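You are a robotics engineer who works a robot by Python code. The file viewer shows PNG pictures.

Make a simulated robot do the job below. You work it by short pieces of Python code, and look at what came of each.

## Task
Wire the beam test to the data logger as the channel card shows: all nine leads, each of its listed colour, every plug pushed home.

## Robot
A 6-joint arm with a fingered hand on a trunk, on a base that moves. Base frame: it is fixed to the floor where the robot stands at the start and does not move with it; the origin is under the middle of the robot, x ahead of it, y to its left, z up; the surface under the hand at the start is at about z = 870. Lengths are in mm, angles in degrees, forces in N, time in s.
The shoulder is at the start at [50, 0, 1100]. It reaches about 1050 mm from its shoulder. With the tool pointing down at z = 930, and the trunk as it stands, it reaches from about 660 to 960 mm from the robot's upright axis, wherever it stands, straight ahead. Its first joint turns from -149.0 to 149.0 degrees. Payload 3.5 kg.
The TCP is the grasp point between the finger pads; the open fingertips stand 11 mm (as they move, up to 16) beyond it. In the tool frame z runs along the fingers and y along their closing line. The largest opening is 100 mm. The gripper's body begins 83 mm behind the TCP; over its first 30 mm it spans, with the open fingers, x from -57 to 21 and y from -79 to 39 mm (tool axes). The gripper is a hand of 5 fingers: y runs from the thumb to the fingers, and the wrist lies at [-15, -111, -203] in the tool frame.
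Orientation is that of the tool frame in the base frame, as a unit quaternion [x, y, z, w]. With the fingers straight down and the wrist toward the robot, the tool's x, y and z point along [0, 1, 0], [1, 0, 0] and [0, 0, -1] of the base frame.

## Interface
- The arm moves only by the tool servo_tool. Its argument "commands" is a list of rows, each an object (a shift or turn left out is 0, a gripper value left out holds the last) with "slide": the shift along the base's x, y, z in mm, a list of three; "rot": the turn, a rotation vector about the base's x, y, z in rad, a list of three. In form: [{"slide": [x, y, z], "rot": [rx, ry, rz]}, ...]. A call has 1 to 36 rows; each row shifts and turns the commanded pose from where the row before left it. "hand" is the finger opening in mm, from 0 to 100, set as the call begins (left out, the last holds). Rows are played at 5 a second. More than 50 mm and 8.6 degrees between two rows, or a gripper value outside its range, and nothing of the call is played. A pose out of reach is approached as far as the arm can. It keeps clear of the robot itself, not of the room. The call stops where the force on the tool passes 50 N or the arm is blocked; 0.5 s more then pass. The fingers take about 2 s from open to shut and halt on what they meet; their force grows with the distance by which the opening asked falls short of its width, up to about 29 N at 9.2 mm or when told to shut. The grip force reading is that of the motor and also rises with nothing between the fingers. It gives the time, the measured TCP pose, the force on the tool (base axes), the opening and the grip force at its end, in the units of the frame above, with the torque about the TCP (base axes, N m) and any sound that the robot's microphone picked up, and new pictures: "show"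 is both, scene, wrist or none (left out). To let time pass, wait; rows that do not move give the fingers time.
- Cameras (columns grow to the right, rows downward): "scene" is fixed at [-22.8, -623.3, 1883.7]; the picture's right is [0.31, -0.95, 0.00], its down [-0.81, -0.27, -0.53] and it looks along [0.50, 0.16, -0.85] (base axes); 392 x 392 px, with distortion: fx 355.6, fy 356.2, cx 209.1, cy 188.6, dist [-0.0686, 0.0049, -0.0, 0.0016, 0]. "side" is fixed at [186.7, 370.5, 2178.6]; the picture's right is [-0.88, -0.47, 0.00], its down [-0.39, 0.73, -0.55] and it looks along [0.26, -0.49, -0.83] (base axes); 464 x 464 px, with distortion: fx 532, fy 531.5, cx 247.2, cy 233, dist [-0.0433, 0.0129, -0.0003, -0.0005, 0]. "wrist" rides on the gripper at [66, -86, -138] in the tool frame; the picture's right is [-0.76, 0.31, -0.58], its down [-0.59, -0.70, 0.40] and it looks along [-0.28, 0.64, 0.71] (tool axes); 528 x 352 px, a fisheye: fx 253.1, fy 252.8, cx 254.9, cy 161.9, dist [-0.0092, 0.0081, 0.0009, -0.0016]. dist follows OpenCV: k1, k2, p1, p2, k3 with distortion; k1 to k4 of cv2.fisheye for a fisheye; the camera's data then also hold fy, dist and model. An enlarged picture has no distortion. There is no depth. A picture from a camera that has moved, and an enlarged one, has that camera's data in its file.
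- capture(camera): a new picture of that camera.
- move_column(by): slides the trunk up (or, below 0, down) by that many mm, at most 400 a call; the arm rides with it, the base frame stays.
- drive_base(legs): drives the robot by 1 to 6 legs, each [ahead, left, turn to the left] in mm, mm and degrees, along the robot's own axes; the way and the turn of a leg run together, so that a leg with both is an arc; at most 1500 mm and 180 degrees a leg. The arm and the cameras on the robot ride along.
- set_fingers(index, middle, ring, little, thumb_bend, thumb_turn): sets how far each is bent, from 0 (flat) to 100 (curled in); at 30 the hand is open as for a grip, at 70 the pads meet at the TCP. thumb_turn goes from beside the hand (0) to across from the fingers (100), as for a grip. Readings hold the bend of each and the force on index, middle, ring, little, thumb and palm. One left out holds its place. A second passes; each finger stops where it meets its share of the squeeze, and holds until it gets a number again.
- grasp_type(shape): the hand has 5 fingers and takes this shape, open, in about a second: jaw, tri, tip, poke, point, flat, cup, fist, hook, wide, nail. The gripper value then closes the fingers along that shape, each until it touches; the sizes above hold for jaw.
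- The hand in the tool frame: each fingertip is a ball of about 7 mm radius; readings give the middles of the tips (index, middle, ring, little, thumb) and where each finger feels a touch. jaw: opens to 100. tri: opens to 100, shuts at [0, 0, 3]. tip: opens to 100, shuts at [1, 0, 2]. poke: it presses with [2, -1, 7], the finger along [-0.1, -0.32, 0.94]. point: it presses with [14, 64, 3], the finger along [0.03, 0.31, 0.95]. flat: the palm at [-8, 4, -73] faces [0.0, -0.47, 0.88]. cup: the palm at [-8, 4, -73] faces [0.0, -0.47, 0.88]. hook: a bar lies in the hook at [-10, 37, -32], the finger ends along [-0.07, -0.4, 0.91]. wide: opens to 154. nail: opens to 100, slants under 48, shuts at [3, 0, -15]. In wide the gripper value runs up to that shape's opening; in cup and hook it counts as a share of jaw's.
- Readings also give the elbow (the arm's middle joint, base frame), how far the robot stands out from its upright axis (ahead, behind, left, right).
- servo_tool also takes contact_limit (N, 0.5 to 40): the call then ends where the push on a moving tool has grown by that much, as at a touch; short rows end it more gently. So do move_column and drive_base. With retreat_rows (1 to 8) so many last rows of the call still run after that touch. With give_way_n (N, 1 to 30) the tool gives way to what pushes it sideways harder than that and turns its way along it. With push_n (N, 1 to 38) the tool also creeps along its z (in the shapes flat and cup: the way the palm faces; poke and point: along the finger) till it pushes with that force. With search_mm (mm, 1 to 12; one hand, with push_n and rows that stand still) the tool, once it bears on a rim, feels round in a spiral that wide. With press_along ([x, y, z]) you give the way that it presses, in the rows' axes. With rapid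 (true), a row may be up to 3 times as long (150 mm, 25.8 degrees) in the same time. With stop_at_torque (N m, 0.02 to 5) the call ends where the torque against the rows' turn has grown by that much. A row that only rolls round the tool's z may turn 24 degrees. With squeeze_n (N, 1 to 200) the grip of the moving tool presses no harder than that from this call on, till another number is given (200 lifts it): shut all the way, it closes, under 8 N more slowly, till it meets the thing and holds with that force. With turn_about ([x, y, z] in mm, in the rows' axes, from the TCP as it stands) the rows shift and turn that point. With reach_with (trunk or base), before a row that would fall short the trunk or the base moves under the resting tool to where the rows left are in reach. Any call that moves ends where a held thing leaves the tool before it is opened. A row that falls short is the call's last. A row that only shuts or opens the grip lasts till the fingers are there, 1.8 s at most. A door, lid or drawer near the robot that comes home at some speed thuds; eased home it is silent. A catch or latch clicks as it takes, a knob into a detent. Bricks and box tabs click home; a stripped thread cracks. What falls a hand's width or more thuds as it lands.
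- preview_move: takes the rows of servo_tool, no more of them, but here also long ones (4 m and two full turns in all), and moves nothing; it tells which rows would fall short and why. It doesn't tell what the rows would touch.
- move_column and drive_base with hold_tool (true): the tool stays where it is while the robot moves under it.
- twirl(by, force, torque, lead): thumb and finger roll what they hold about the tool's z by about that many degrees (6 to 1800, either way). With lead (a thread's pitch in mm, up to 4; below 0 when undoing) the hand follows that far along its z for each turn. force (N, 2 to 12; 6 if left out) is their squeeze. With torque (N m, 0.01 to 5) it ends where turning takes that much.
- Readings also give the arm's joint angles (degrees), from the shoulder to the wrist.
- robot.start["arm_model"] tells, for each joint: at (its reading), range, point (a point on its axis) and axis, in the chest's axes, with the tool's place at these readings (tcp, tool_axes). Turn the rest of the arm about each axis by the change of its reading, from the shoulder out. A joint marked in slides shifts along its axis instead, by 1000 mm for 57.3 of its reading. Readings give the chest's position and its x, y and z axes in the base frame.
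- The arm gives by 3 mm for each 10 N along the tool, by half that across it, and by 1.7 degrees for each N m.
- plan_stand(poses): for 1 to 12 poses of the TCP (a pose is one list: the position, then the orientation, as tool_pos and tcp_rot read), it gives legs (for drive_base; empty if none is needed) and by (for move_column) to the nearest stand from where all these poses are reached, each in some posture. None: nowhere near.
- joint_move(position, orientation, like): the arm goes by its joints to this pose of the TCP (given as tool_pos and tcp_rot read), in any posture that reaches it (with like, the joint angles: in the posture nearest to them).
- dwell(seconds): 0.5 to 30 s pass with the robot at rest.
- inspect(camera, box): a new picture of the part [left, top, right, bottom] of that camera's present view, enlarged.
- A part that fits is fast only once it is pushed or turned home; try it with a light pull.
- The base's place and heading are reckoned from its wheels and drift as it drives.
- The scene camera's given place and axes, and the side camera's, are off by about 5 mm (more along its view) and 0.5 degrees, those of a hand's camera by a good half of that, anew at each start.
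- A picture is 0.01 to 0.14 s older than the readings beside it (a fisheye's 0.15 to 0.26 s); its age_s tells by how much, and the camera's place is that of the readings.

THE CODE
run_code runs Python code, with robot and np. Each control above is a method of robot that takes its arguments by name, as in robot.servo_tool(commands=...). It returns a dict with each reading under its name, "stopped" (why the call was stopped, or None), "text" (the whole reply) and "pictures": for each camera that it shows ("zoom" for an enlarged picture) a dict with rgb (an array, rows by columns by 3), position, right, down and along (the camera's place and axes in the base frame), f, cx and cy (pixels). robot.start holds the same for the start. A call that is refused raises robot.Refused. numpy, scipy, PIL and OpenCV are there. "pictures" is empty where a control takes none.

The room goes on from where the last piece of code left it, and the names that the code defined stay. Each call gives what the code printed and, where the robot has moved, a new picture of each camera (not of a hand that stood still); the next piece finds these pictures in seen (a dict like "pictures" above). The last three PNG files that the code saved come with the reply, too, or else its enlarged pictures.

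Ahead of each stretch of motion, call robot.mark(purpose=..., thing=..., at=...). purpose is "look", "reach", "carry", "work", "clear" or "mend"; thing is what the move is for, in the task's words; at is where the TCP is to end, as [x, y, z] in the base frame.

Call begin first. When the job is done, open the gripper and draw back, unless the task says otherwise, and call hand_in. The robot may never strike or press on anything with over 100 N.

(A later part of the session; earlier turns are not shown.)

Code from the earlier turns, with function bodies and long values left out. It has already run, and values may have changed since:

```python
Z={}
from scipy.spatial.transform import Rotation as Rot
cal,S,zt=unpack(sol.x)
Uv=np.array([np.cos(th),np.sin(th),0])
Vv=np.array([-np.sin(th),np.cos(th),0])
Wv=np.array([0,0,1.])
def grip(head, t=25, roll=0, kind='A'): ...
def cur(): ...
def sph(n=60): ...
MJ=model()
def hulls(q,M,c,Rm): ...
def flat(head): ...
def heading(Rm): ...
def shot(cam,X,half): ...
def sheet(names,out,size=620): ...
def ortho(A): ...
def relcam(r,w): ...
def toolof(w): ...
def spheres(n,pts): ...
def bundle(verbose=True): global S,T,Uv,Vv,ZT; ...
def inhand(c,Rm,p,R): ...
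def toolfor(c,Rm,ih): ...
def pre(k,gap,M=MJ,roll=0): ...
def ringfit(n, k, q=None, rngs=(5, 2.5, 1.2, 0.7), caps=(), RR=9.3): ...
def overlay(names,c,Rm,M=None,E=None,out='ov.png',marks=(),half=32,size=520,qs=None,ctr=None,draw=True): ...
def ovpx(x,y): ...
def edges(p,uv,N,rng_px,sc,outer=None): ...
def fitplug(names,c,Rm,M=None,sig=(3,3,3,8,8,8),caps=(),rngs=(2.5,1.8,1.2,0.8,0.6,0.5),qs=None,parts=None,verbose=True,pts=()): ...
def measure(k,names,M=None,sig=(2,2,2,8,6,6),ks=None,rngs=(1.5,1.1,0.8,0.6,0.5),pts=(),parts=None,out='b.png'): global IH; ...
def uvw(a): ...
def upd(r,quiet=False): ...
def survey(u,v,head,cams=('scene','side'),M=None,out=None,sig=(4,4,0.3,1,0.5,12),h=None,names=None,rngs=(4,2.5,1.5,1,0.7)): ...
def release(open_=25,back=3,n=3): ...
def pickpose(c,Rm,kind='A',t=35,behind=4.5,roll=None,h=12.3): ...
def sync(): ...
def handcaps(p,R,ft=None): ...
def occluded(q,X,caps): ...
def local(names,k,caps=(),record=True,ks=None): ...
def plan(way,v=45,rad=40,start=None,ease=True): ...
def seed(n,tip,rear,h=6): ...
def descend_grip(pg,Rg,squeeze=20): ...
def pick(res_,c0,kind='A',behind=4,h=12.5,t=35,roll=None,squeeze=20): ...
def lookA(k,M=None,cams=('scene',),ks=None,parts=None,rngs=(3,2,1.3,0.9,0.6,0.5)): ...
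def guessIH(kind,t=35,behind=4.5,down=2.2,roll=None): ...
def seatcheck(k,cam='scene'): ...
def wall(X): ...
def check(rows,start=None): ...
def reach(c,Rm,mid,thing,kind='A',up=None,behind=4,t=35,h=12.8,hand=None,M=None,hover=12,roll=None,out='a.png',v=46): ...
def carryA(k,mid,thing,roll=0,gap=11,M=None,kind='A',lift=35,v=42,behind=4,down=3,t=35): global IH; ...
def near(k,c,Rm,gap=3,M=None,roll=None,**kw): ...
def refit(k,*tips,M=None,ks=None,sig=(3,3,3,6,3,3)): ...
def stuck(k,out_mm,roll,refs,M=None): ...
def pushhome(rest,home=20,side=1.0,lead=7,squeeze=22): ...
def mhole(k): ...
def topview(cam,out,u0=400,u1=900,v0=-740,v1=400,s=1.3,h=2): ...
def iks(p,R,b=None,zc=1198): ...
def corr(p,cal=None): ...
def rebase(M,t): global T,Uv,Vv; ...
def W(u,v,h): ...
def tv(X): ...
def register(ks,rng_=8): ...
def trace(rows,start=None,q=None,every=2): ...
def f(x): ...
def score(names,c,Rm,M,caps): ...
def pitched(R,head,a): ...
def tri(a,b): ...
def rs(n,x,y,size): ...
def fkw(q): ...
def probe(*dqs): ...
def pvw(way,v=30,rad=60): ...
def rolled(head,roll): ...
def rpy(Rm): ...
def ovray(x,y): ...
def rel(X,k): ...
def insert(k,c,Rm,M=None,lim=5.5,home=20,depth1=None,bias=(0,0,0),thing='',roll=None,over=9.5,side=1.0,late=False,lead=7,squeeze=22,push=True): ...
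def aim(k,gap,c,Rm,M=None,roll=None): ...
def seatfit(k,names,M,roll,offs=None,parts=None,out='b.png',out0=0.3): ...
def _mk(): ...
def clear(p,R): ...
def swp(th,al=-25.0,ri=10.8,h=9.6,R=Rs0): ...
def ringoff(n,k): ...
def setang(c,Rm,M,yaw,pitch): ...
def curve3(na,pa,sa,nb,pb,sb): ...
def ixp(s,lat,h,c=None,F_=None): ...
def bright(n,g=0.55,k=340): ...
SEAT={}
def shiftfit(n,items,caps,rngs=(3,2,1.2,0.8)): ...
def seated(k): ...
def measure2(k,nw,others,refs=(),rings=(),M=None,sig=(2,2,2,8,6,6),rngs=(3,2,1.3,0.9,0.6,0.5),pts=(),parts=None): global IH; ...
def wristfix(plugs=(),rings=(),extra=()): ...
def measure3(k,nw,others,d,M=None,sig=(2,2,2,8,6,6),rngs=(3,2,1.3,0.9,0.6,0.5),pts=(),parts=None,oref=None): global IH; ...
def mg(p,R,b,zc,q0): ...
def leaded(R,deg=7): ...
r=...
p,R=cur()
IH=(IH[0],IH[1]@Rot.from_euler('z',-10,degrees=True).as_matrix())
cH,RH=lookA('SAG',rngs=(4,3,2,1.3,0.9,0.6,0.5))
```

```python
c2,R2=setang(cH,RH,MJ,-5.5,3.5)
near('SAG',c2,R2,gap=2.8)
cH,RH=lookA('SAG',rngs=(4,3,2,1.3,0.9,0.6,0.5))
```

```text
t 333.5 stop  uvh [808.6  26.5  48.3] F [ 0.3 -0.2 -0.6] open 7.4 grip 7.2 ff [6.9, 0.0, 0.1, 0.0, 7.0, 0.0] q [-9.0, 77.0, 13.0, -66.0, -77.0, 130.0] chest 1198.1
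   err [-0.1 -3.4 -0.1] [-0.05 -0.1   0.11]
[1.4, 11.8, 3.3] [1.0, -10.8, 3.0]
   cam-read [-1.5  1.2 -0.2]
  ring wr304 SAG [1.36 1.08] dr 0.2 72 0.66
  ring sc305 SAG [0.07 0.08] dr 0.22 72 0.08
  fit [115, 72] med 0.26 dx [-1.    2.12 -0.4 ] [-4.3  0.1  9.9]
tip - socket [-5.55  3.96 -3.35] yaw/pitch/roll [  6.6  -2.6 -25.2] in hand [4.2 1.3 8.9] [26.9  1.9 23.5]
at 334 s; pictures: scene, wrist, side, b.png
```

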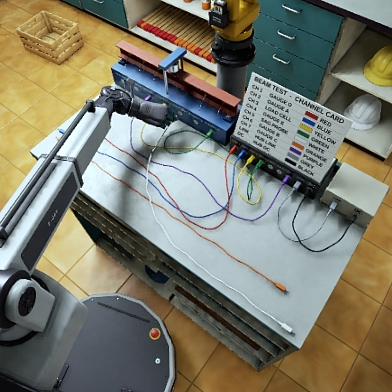

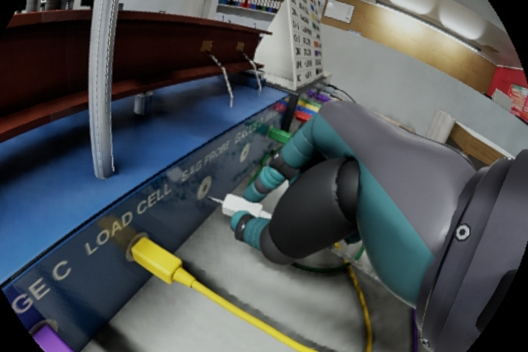

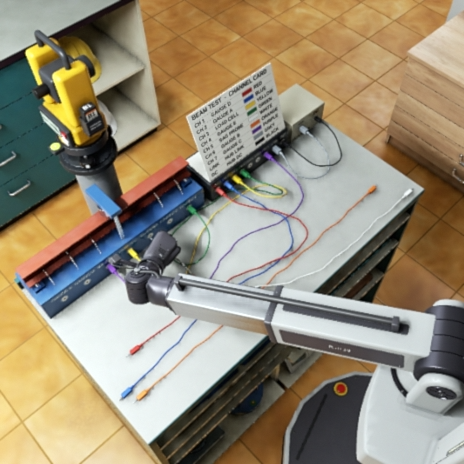

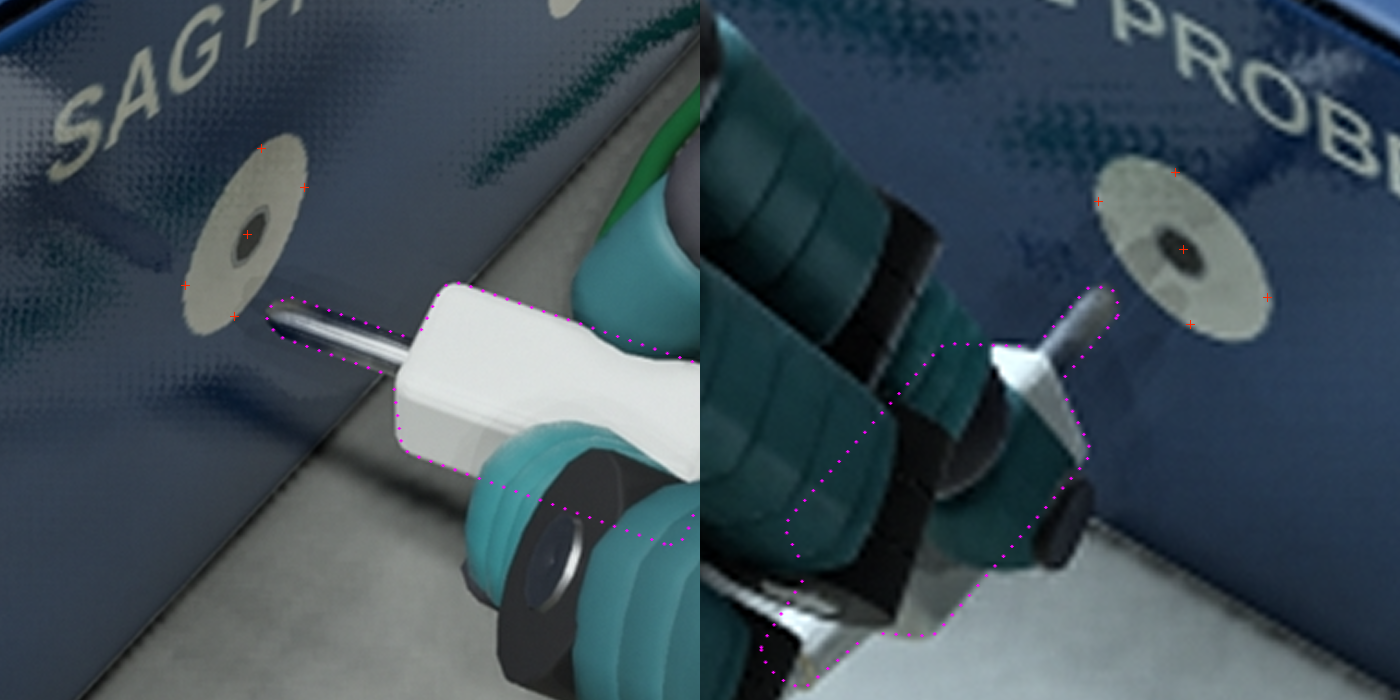

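```python
c2,R2=setang(cH,RH,MJ,5.8,-2.3)
near('SAG',c2,R2,gap=2.8)
cH,RH=lookA('SAG',rngs=(4,3,2,1.3,0.9,0.6,0.5))
```

```text
t 335.1 stop  uvh [810.5  28.1  50.7] F [-0.2 -0.2  0. ] open 7.4 grip 7.3 ff [7.1, 0.0, 0.0, 0.1, 7.0, 0.1] q [-10.0, 77.0, 14.0, -66.0, -82.0, 134.0] chest 1198.1
   err [0.9 0.7 0.7] [ 0.07  0.01 -0.09]
[1.4, 11.8, 3.3] [-0.2, -9.9, 3.4]
   cam-read [-0.3 -0.3  0.7]
  ring wr306 SAG [0.62 0.16] dr 0.22 72 0.58
  ring sc307 SAG [0.07 0.09] dr 0.23 70 0.22
  fit [100, 85] med 0.23 dx [-1.74  0.25 -1.14] [-0.4 -1.   3.1]
tip - socket [-4.12  1.69  0.02] yaw/pitch/roll [  4.   -0.8 -25.6] in hand [2.1 1.1 9. ] [25.   0.2 23.3]
at 335 s; pictures: scene, wrist, side, b.png
```

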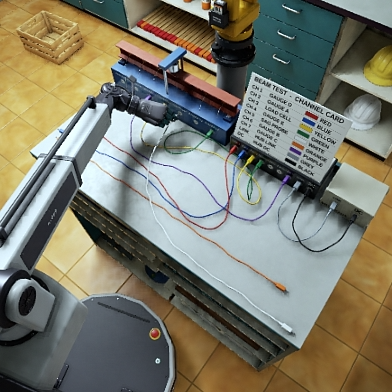

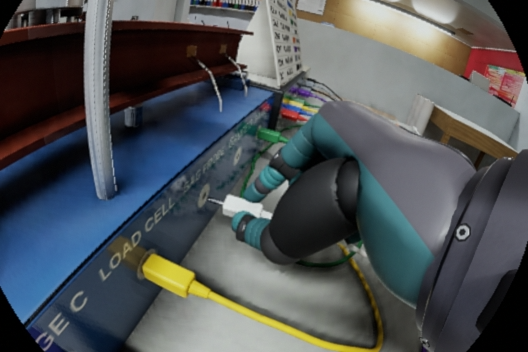

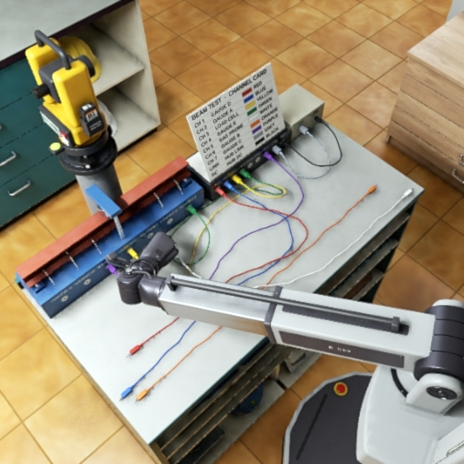

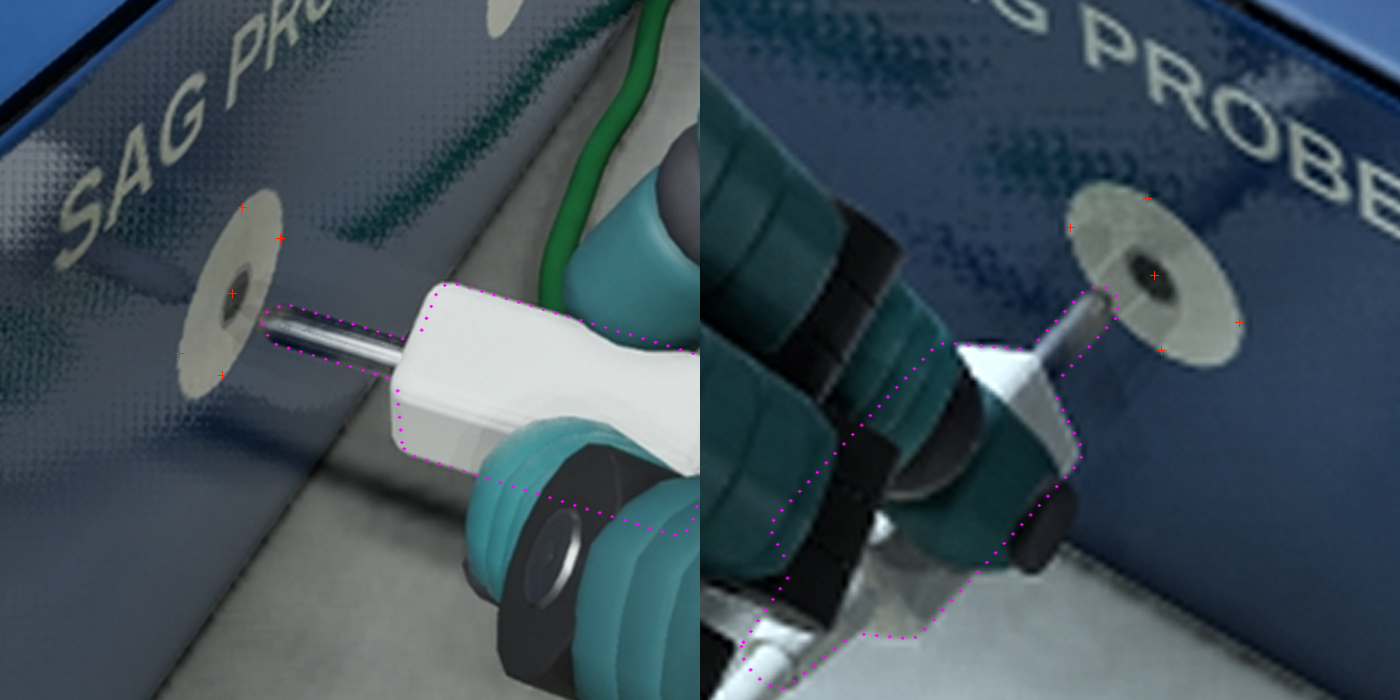

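```python
r=insert('SAG',cH,RH,thing='white plug, push into SAG PROBE',side=2.0,over=10.5,late=True,bias=(0,-0.3,0.1),push=False,lim=5)
print(r.get('touch')); mhole('SAG'); _=seatcheck('SAG')
```

```text
t 337.2 stop stopped in row 7: the force on the tool changed by as much a uvh [816.   25.3  50.8] F [-0.1  0.9 -0.7] open 5.0 grip 7.5 ff [6.2, 0.0, 0.1, 0.1, 7.3, 0.0] q [-9.0, 77.0, 14.0, -66.0, -83.0, 134.0] chest 1198.0
[1.6, 10.0, 2.3] [0.5, -8.7, 3.0]
NOT IN
[[0.9, 9.1, 2.3], None, None, None, [-0.5, -3.7, 2.4]]
   F [-0.1  0.9 -0.7] M at hole [  7. -32.  17.]
   cam-read [1.  0.7 1.2]
at 337 s; pictures: scene, wrist, side, a.png
```

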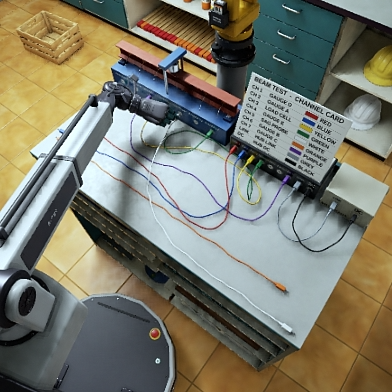

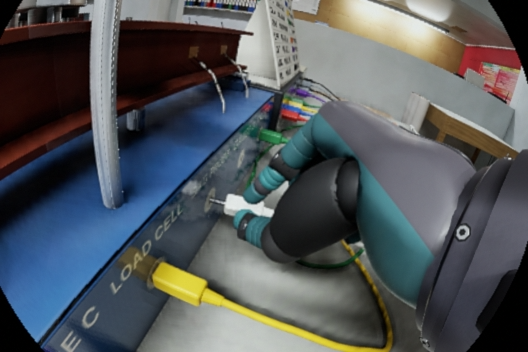

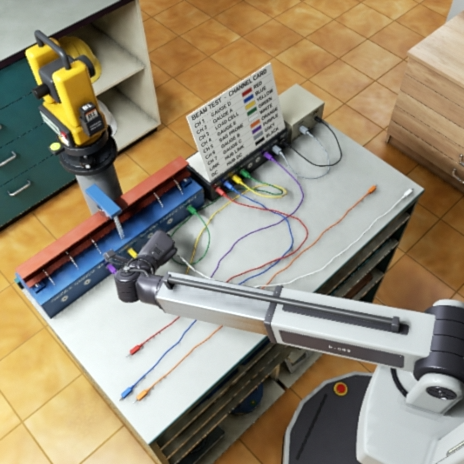

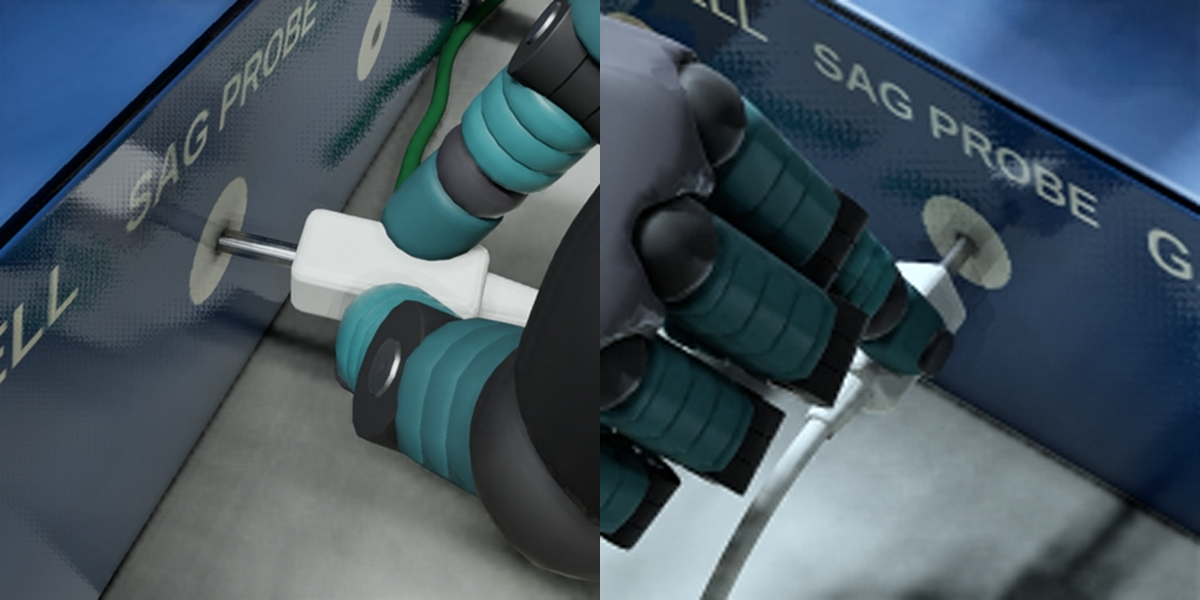

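```python
p,R=cur(); n1=shot('wrist',S['SAG']-Uv*18,45); n2=shot('scene',S['SAG']-Uv*15,50); caps=handcaps(p,R)
qs=local([n1],'SAG',record=False); q=corr(Z[n2]); sc=q['f']/((S['SAG']-q['position'])@q['along']); q['cx']+=0.07*sc; q['cy']+=0.09*sc; qs[n2]=q
R0_=flat(8)@Rot.from_euler('YX',[3,-25],degrees=True).as_matrix()
c2,R2,_=fitplug([n1,n2],S['SAG']+Uv*2-R0_[:,0]*27,R0_,sig=(2,2,2,6,5,5),caps=caps,qs=qs,rngs=(2.5,1.8,1.2,0.8,0.5),pts=[],parts={n1:(0,2),n2:(0,2)})
print(rel(c2+R2[:,0]*27,'SAG'),rpy(R2),rel(c2,'SAG')); overlay([n1,n2],c2,R2,out='b.png',qs=qs,size=700,half=30,marks=[S['SAG']])
```

```text
ring wr310 SAG [ 0.07 -0.97] dr 0.3 69 0.54
  fit [61, 66] med 0.19 dx [ 0.1   0.37 -0.86] [-1.  -1.4 -0.6]
[ 2.08  0.02 -0.21] [  8.1  -1.4 -26. ] [-24.64  -3.77   0.47]
at 337 s; pictures: b.png
```

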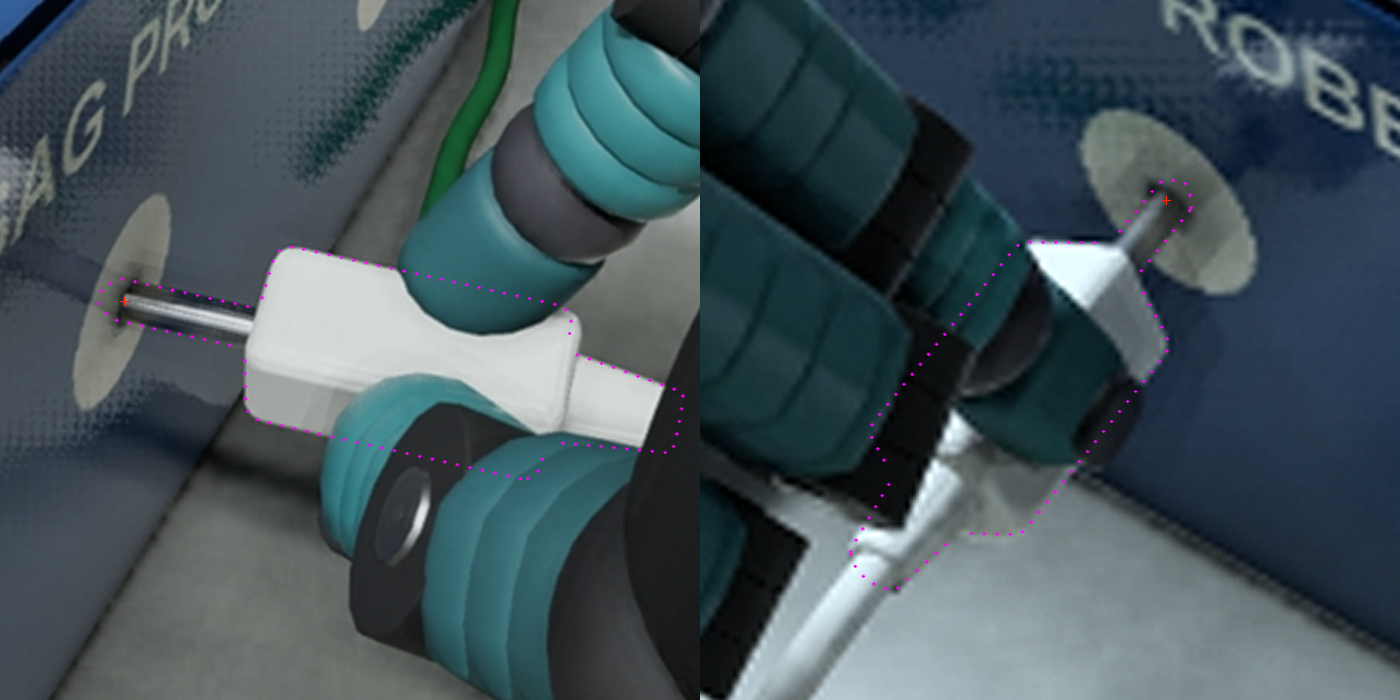

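```python
p,R=cur(); rows=[]; arm=p-S['SAG']
for a,du in [(-3,0.3),(-3,0.8),(-2,1.5),(-0.5,1.8)]:
    rv=Wv*np.radians(a); rows.append({'slide':(np.cross(rv,arm)+Uv*du).tolist(),'rot':rv.tolist()})
r=upd(robot.servo_tool(commands=rows,contact_limit=7)); print(r['fingertips'][0],r['fingertips'][4]); F,_=mhole('SAG')
if not r['stopped']:
    r=pushhome(17.5,20,2.0,lead=5); mhole('SAG')
_=seatcheck('SAG')
```

```text
t 338.5 stop  uvh [819.7  29.5  51.5] F [-3.2  1.3  0.4] open 14.6 grip 7.6 ff [7.0, 0.0, 0.0, 0.0, 8.0, 0.0] q [-10.0, 78.0, 16.0, -64.0, -92.0, 138.0] chest 1198.1
[1.3, 10.6, 1.1] [-0.2, -6.9, 1.9]
   F [-3.2  1.3  0.4] M at hole [-6. -7. -7.]
t 340.4 stop  uvh [835.6  32.2  51.5] F [-11.9  -0.5   2.4] open 1.8 grip 21.7 ff [22.8, 0.1, 0.0, 0.1, 20.8, 0.0] q [-9.0, 78.0, 18.0, -64.0, -96.0, 142.0] chest 1197.6
  >> heard: snap
[1.5, 10.5, 2.4] [-6.0, -5.4, 1.1] [-0.05, -0.03, -0.1]
   F [-11.9  -0.5   2.4] M at hole [-18. -78.  -6.]
   cam-read [-1.2  1.4  0.1]
at 340 s; pictures: scene, wrist, side, a.png
```

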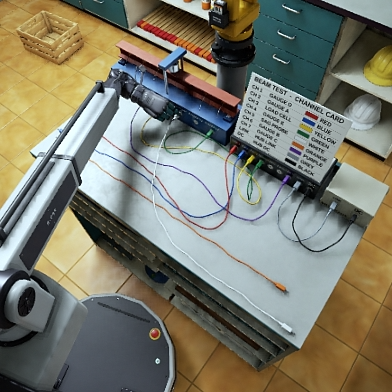

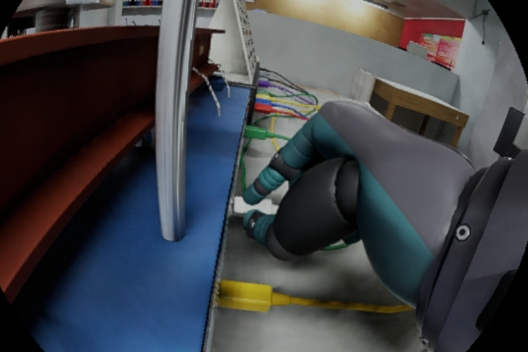

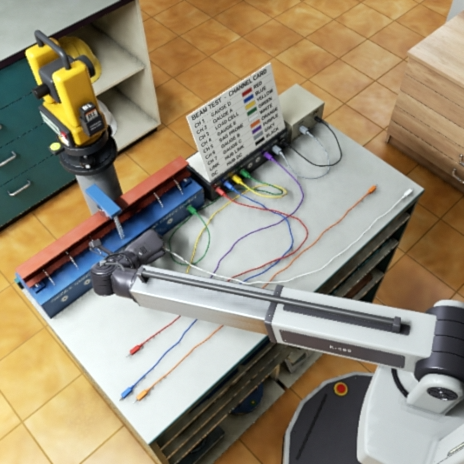

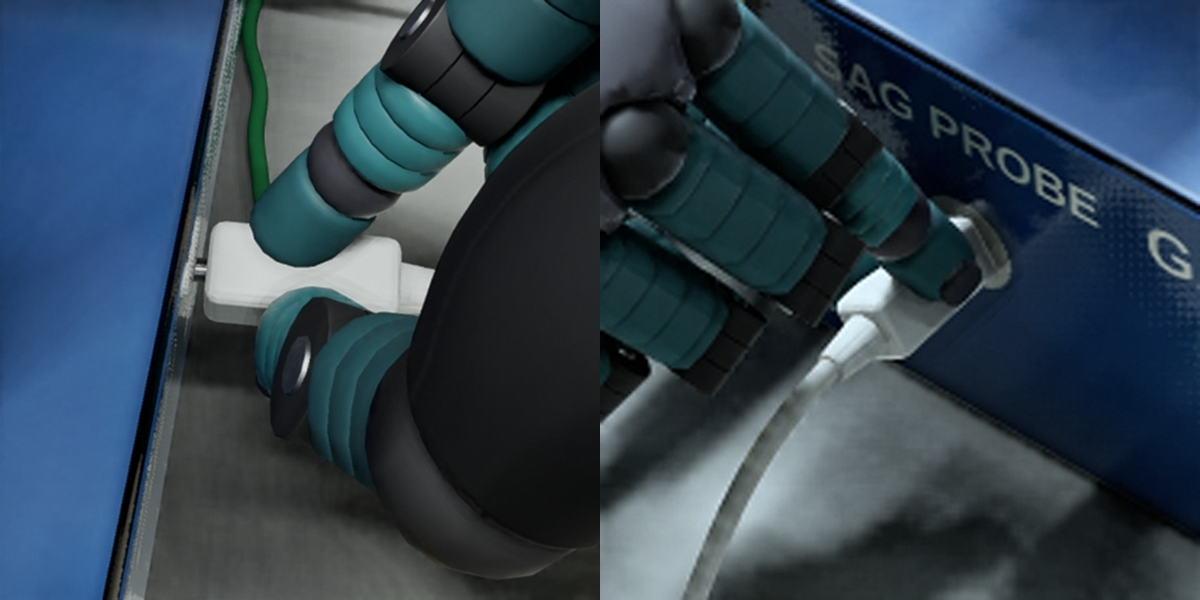

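```python
r=upd(robot.servo_tool(commands=[{'slide':uvw([1.0,0,-0.8])},{'slide':uvw([1.5,0,-0.6])},{'slide':uvw([1.5,0,0])},{'slide':[0,0,0]}],contact_limit=9,squeeze_n=26)); print(r['fingertips'][0],r['fingertips'][4],r.get('touch')); mhole('SAG')
_=seatcheck('SAG')
```

```text
t 341.4 stop  uvh [836.9  32.3  50. ] F [-16.2  -1.2   4.1] open 2.1 grip 25.9 ff [27.1, 0.1, 0.1, 0.0, 24.0, 0.0] q [-9.0, 78.0, 18.0, -64.0, -96.0, 142.0] chest 1197.5
[1.0, 10.8, 2.6] [-7.9, -4.2, 0.0] [[1.1, 9.5, 3.4], None, None, None, [-5.0, 0.4, -0.5]]
   F [-16.2  -1.2   4.1] M at hole [  -6. -112.  -53.]
   cam-read [0.1 1.7 0.7]
at 341 s; pictures: scene, wrist, side, a.png
```

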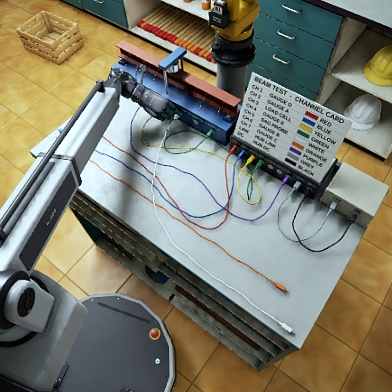

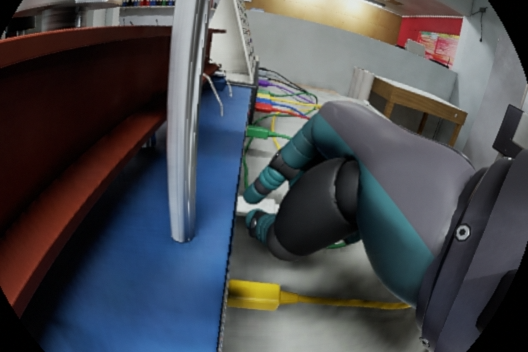

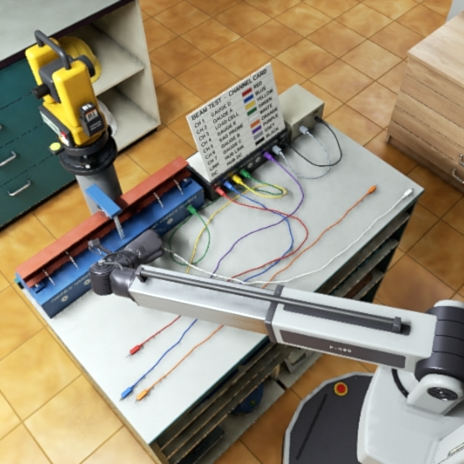

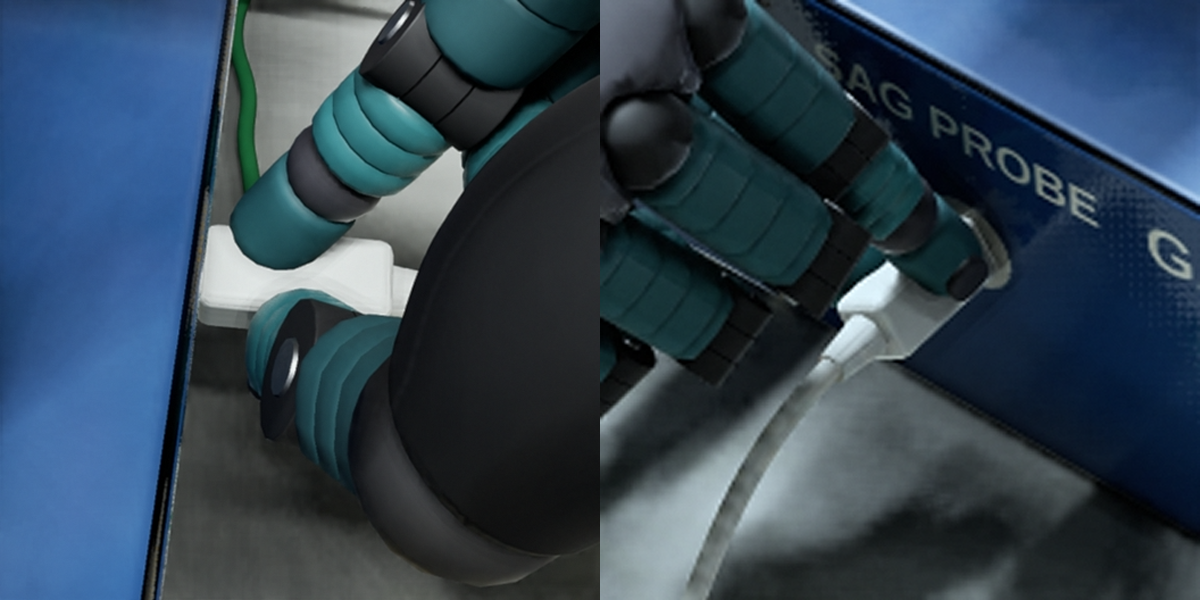

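```python
n2=shot('scene',S['SAG']-Uv*15,45); _=seatfit('SAG',[n2],MJ,-26,offs=[(0.07,0.09)])
sheet(['wr312' if 'wr312' in Z else n2],'a.png',900); print([n for n in Z if n.startswith('wr')][-5:])
```

```text
fit [99] med 0.36 dx [-0.24  0.15  0.19] [-6.6 -0.3  1.7]
SAG gap 0.54 [-13.54   0.22   0.11] [  1.6  -0.6 -32.6]
['wr306', 'wr308', 'wr310', 'wr312', 'wr314']
at 341 s; pictures: b.png, a.png
```

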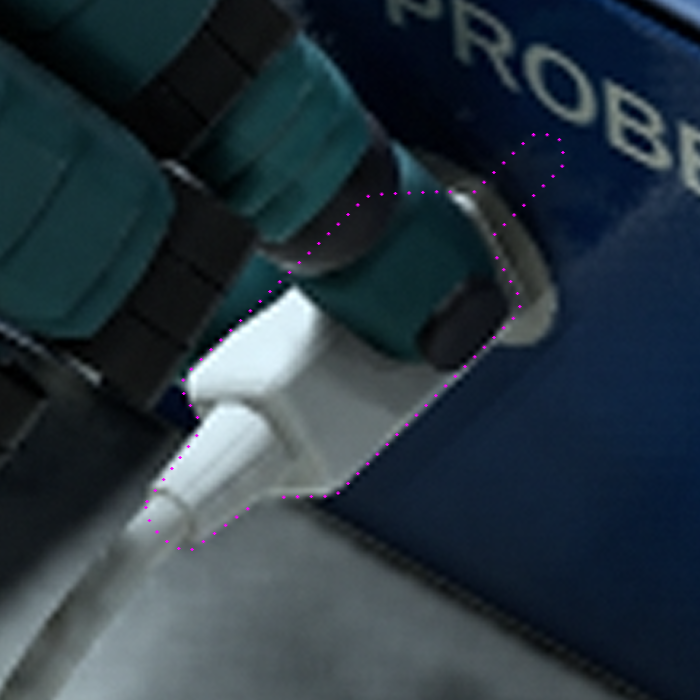

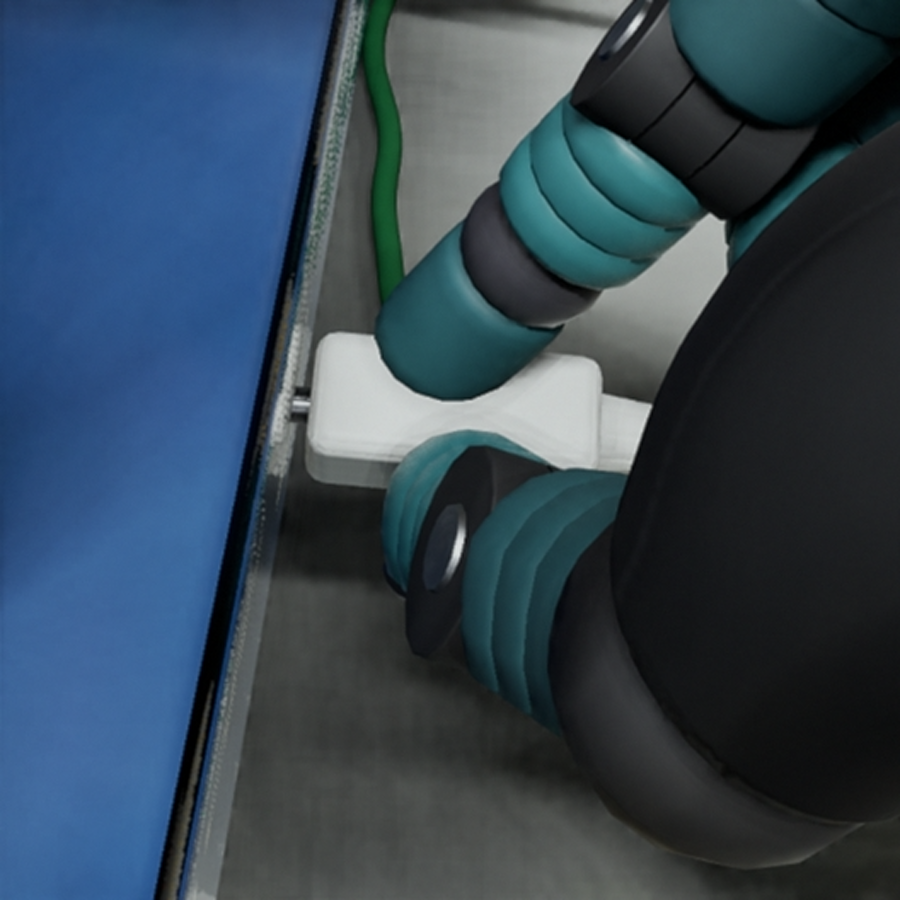

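```python
p,R=cur(); IH=inhand(S['SAG']-Uv*14,rolled(0,-30),p,R)
dW=wristfix(['LOAD','E'],[])
n1=shot('wrist',S['SAG']-Uv*16,35); q1=corr(Z[n1]); q1['position']=q1['position']+dW
q2=corr(Z[n2]); sc=q2['f']/((S['SAG']-q2['position'])@q2['along']); q2['cx']+=0.07*sc; q2['cy']+=0.09*sc; qs={n1:q1,n2:q2}
for g0 in (0.5,2):
    c2,R2,_=fitplug([n1,n2],S['SAG']-Uv*(13+g0),rolled(2,-31),sig=(2.5,0.7,0.7,4,3,3),caps=handcaps(p+dW,R),qs=qs,rngs=(1.8,1.2,0.8,0.5),parts={n1:(0,2),n2:(0,2)}); print(rel(c2+R2[:,0]*13,'SAG'),rpy(R2))
overlay([n1,n2],c2,R2,out='b.png',qs=qs,size=700,half=26,marks=[S['SAG']])
n5=shot('wrist',S['LOAD']-Uv*12,25); q5=corr(Z[n5]); q5['position']=q5['position']+dW; M_,c_,R_=seated('LOAD'); overlay([n5],c_,R_,out='a.png',qs={n5:q5},size=700,half=26,marks=[S['LOAD']])
```

```text
shift wr317b [0.78 1.44] 158 0.71
  shift wr318b [0.48 0.41] 150 0.89
  wrist offset [ 0.63 -1.48 -0.24] res [-0.17 -0.04  0.16  0.03]
  fit [56, 98] med 0.27 dx [-0.19 -0.61  0.43] [-4.   1.4  0.3]
[-0.69  0.03  0.38] [  1.5  -1.3 -35. ]
  fit [56, 98] med 0.3 dx [ 1.31 -0.65  0.41] [-3.9  1.3  0.3]
[-0.69  0.06  0.4 ] [  1.6  -1.3 -34.9]
at 341 s; pictures: b.png, a.png
```

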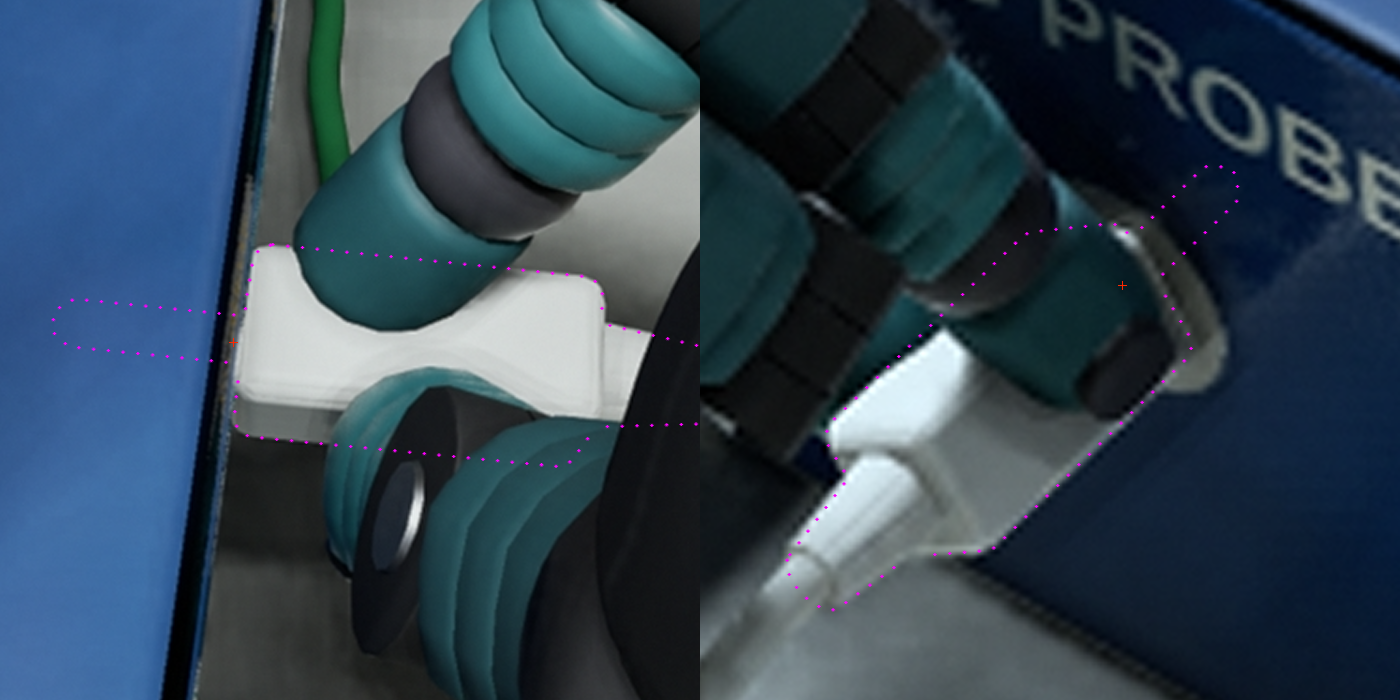

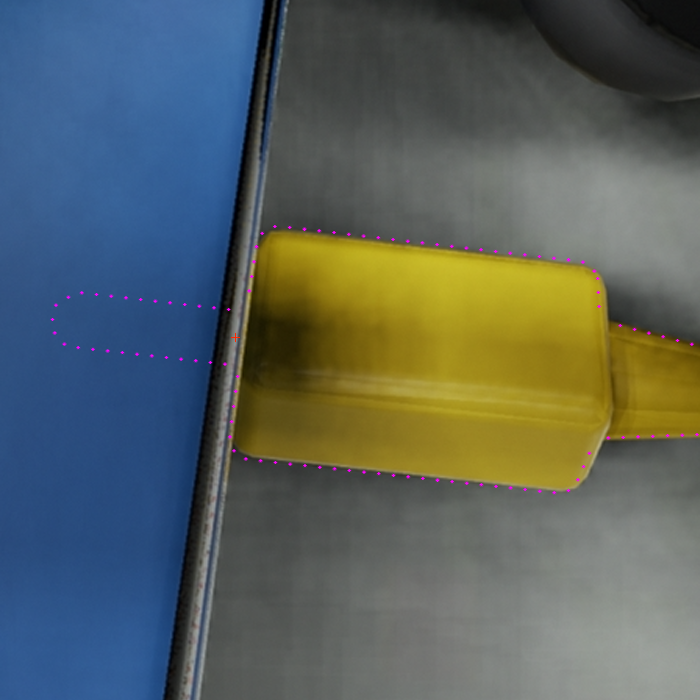

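```python
SEAT['SAG']=(MJ,-33)
cR,RR_=survey(623,260,90,cams=('scene','side'))
r=release(22,back=6)
resR=reach(cR,RR_,[(W(720,130,125),grip(45,35,-5,'A'))],'red lead, left plug',kind='A',up=Wv*42-Uv*25+Vv*14,h=12.8,v=46)
nA=shot('side',S['SAG']-Uv*15,45); nB=shot('scene',S['SAG']-Uv*15,45); c2,R2=seatfit('SAG',[nA,nB],MJ,-33,offs=[ringoff(shot('side',S['D'],25),'D'),(0.07,0.09)])
topview('side','c.png',u0=420,u1=900,v0=-740,v1=400,s=1.3)
```

```text
fit [7, 202] med 0.27 dx [2.41 1.86 0.16] [-2.7 -0.1 -1.5]
plug [621.1 262.4   6.2] [88.5  0.1 -2.7]
t 342.6 stop  uvh [837.5  33.1  46.5] F [-1.2 -0.8 -0.4] open 20.6 grip 0.0 ff [0.0, 0.0, 0.0, 0.1, 1.3, 0.0] q [-9.0, 78.0, 18.0, -64.0, -95.0, 142.0] chest 1198.0
   check margin (4.0, 0, [-10.0, 78.0, 18.0, -63.0, -96.0, 141.0]) clear (18.7, 0, 0)
t 347.1 stop  uvh [619.1 254.5  28. ] F [ 0.  -0.1  0.1] open 21.2 grip 0.1 ff [0.0, 0.0, 0.0, 0.0, 0.1, 0.0] q [-13.0, 75.0, 4.0, 10.0, -29.0, 39.0] chest 1197.6
   err [-1.3 -1.4  3.2] [ 0.01 -0.22  0.1 ]
   cam-read [-0.9 -0.2  0.3]
  fit [118] med 0.28 dx [-1.64  1.87  0.01] [-0.7 -0.  -0.2]
plug [619.2 260.8   6. ] [88.3  0.  -0.7]
  fit [133, 125] med 0.27 dx [-0.22  0.15 -0.73] [-1.6 -1.4 -0.6]
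SAG gap 0.52 [-13.52  -0.28  -0.7 ] [  0.3   1.5 -34.6]
at 347 s; pictures: scene, wrist, side, a.png, b.png, c.png
```

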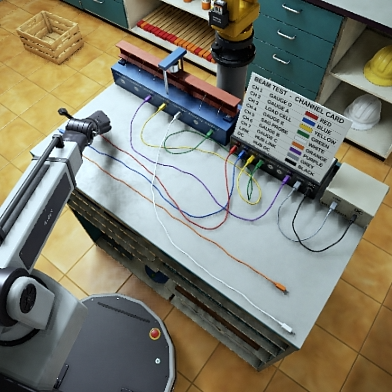

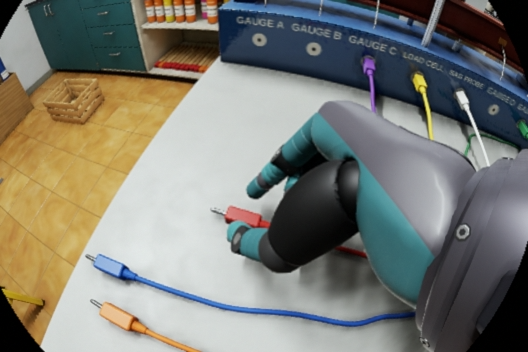

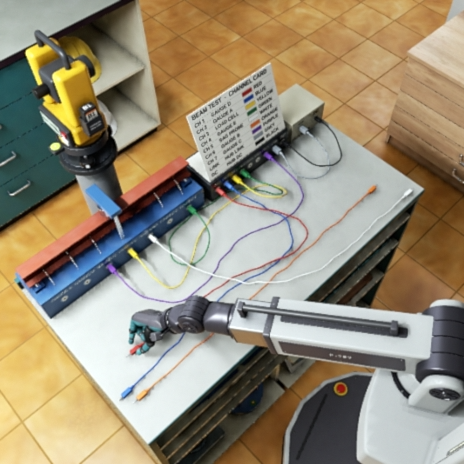

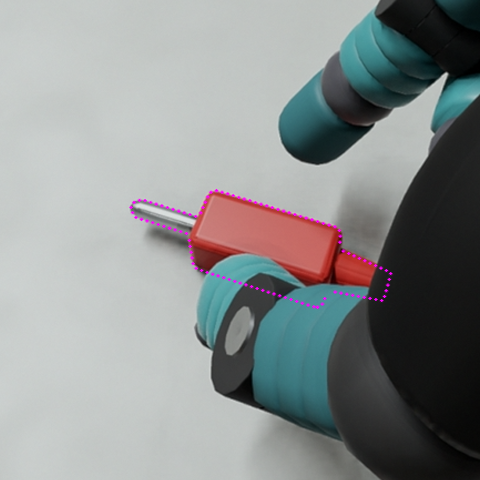

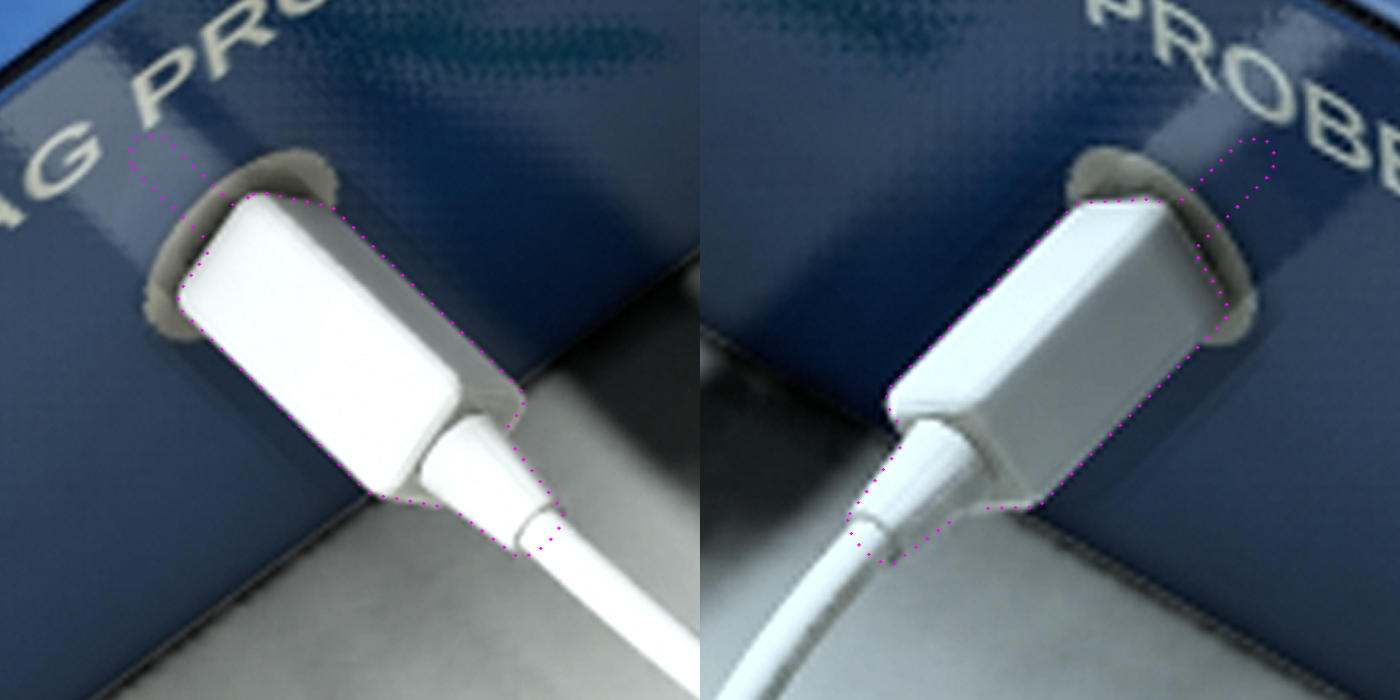

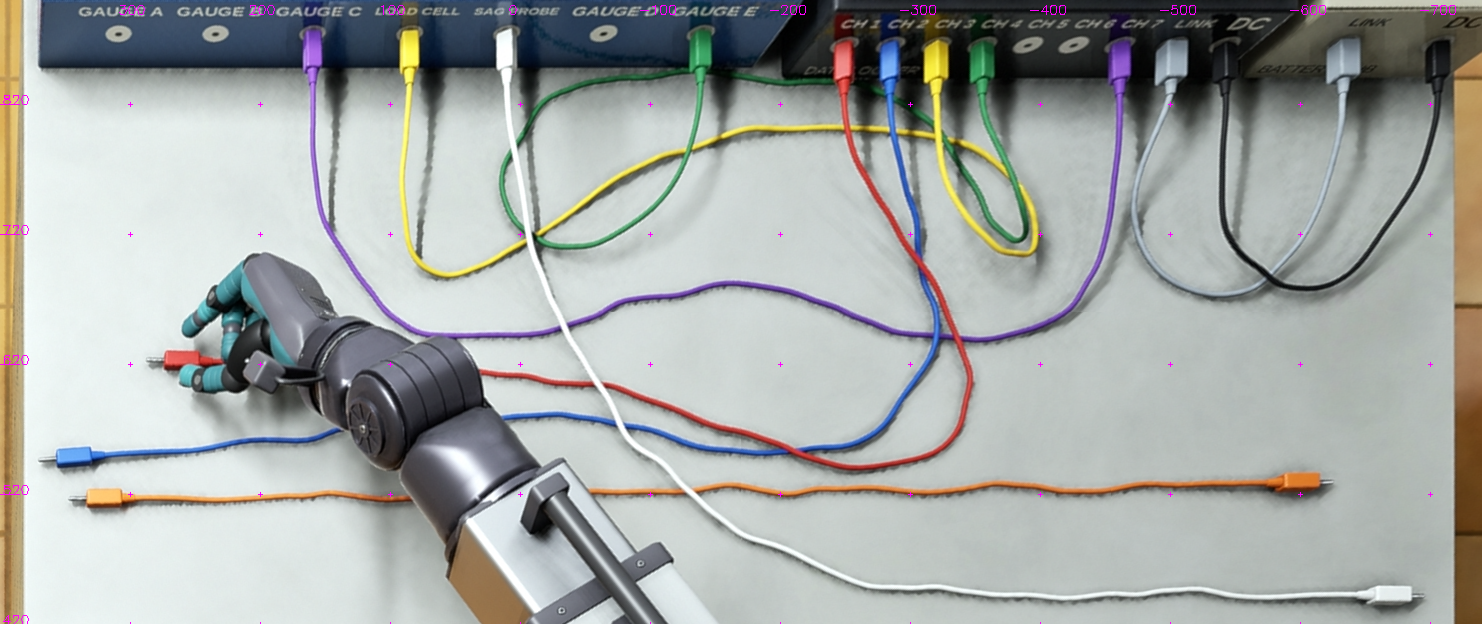

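```python
ok=pick(resR,cR,'A',behind=4.5,h=12.0,squeeze=9.5); print(ok)
if ok:
    r=carryA('D',[(W(650,180,160),grip(55,35,3,'A')),(W(720,0,150),grip(10,35,0,'A'))],'red lead, left plug, to GAUGE D',roll=-3,kind='A',behind=4.5,gap=10,lift=50)
    cH,RH=lookA('D')
```

```text
t 348.8 stop stopped in row 4: the force on the tool changed by as much a uvh [619.9 255.1  12.1] F [ 0.8 -0.2  0.4] open 21.1 grip 0.0 ff [0.3, 0.1, 0.1, 0.0, 0.0, 0.0] q [-13.0, 74.0, 4.0, 10.0, -28.0, 38.0] chest 1197.5
   err [ 0.9  0.8 -0.1] [ 0.01 -0.22  0.28]
t 349.9 stop  uvh [620.  255.1  12. ] F [-0.5  1.2 -0.7] open 11.3 grip 6.8 ff [3.8, 0.0, 0.0, 0.0, 3.8, 0.0] q [-13.0, 74.0, 4.0, 10.0, -28.0, 38.0] chest 1197.5
[[0.6, 9.1, 2.6], None, None, None, [0.6, -3.0, 2.0]] [0.8, 14.1, 2.6] [1.2, -8.8, 2.7]
True
   check margin (5.8, 6, [-14.0, 88.0, 2.0, -25.0, -46.0, 86.0]) clear (20.4, 20, 0)
t 354.3 stop  uvh [804.3 -44.3  49.9] F [ 0.2 -0.2 -0.1] open 14.0 grip 9.4 ff [9.0, 0.0, 0.0, 0.0, 9.1, 0.0] q [-1.0, 80.0, 10.0, -50.0, -69.0, 136.0] chest 1197.6
   err [ 0.2  0.1 -0. ] [ 0.39 -0.19 -0.45]
[[1.1, 9.7, 3.5], None, None, None, [2.1, -2.8, 1.9]] [0.8, 14.1, 2.6] [1.2, -7.1, 2.8]
   cam-read [0.2 1.6 1. ]
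  ring wr327 D [-0.42  0.72] dr 0.33 72 0.43
  ring sc328 D [0.26 0.22] dr 0.24 72 0.07
  fit [109, 51] med 0.23 dx [ 0.66 -1.63 -1.  ] [-2.7 -0.6 -1.8]
tip - socket [-9.02 -1.81  0.31] yaw/pitch/roll [-2.1  0.8 -5.2] in hand [3.  5.3 8.9] [25.3  6.1 24.1]
at 354 s; pictures: scene, wrist, side, b.png
```

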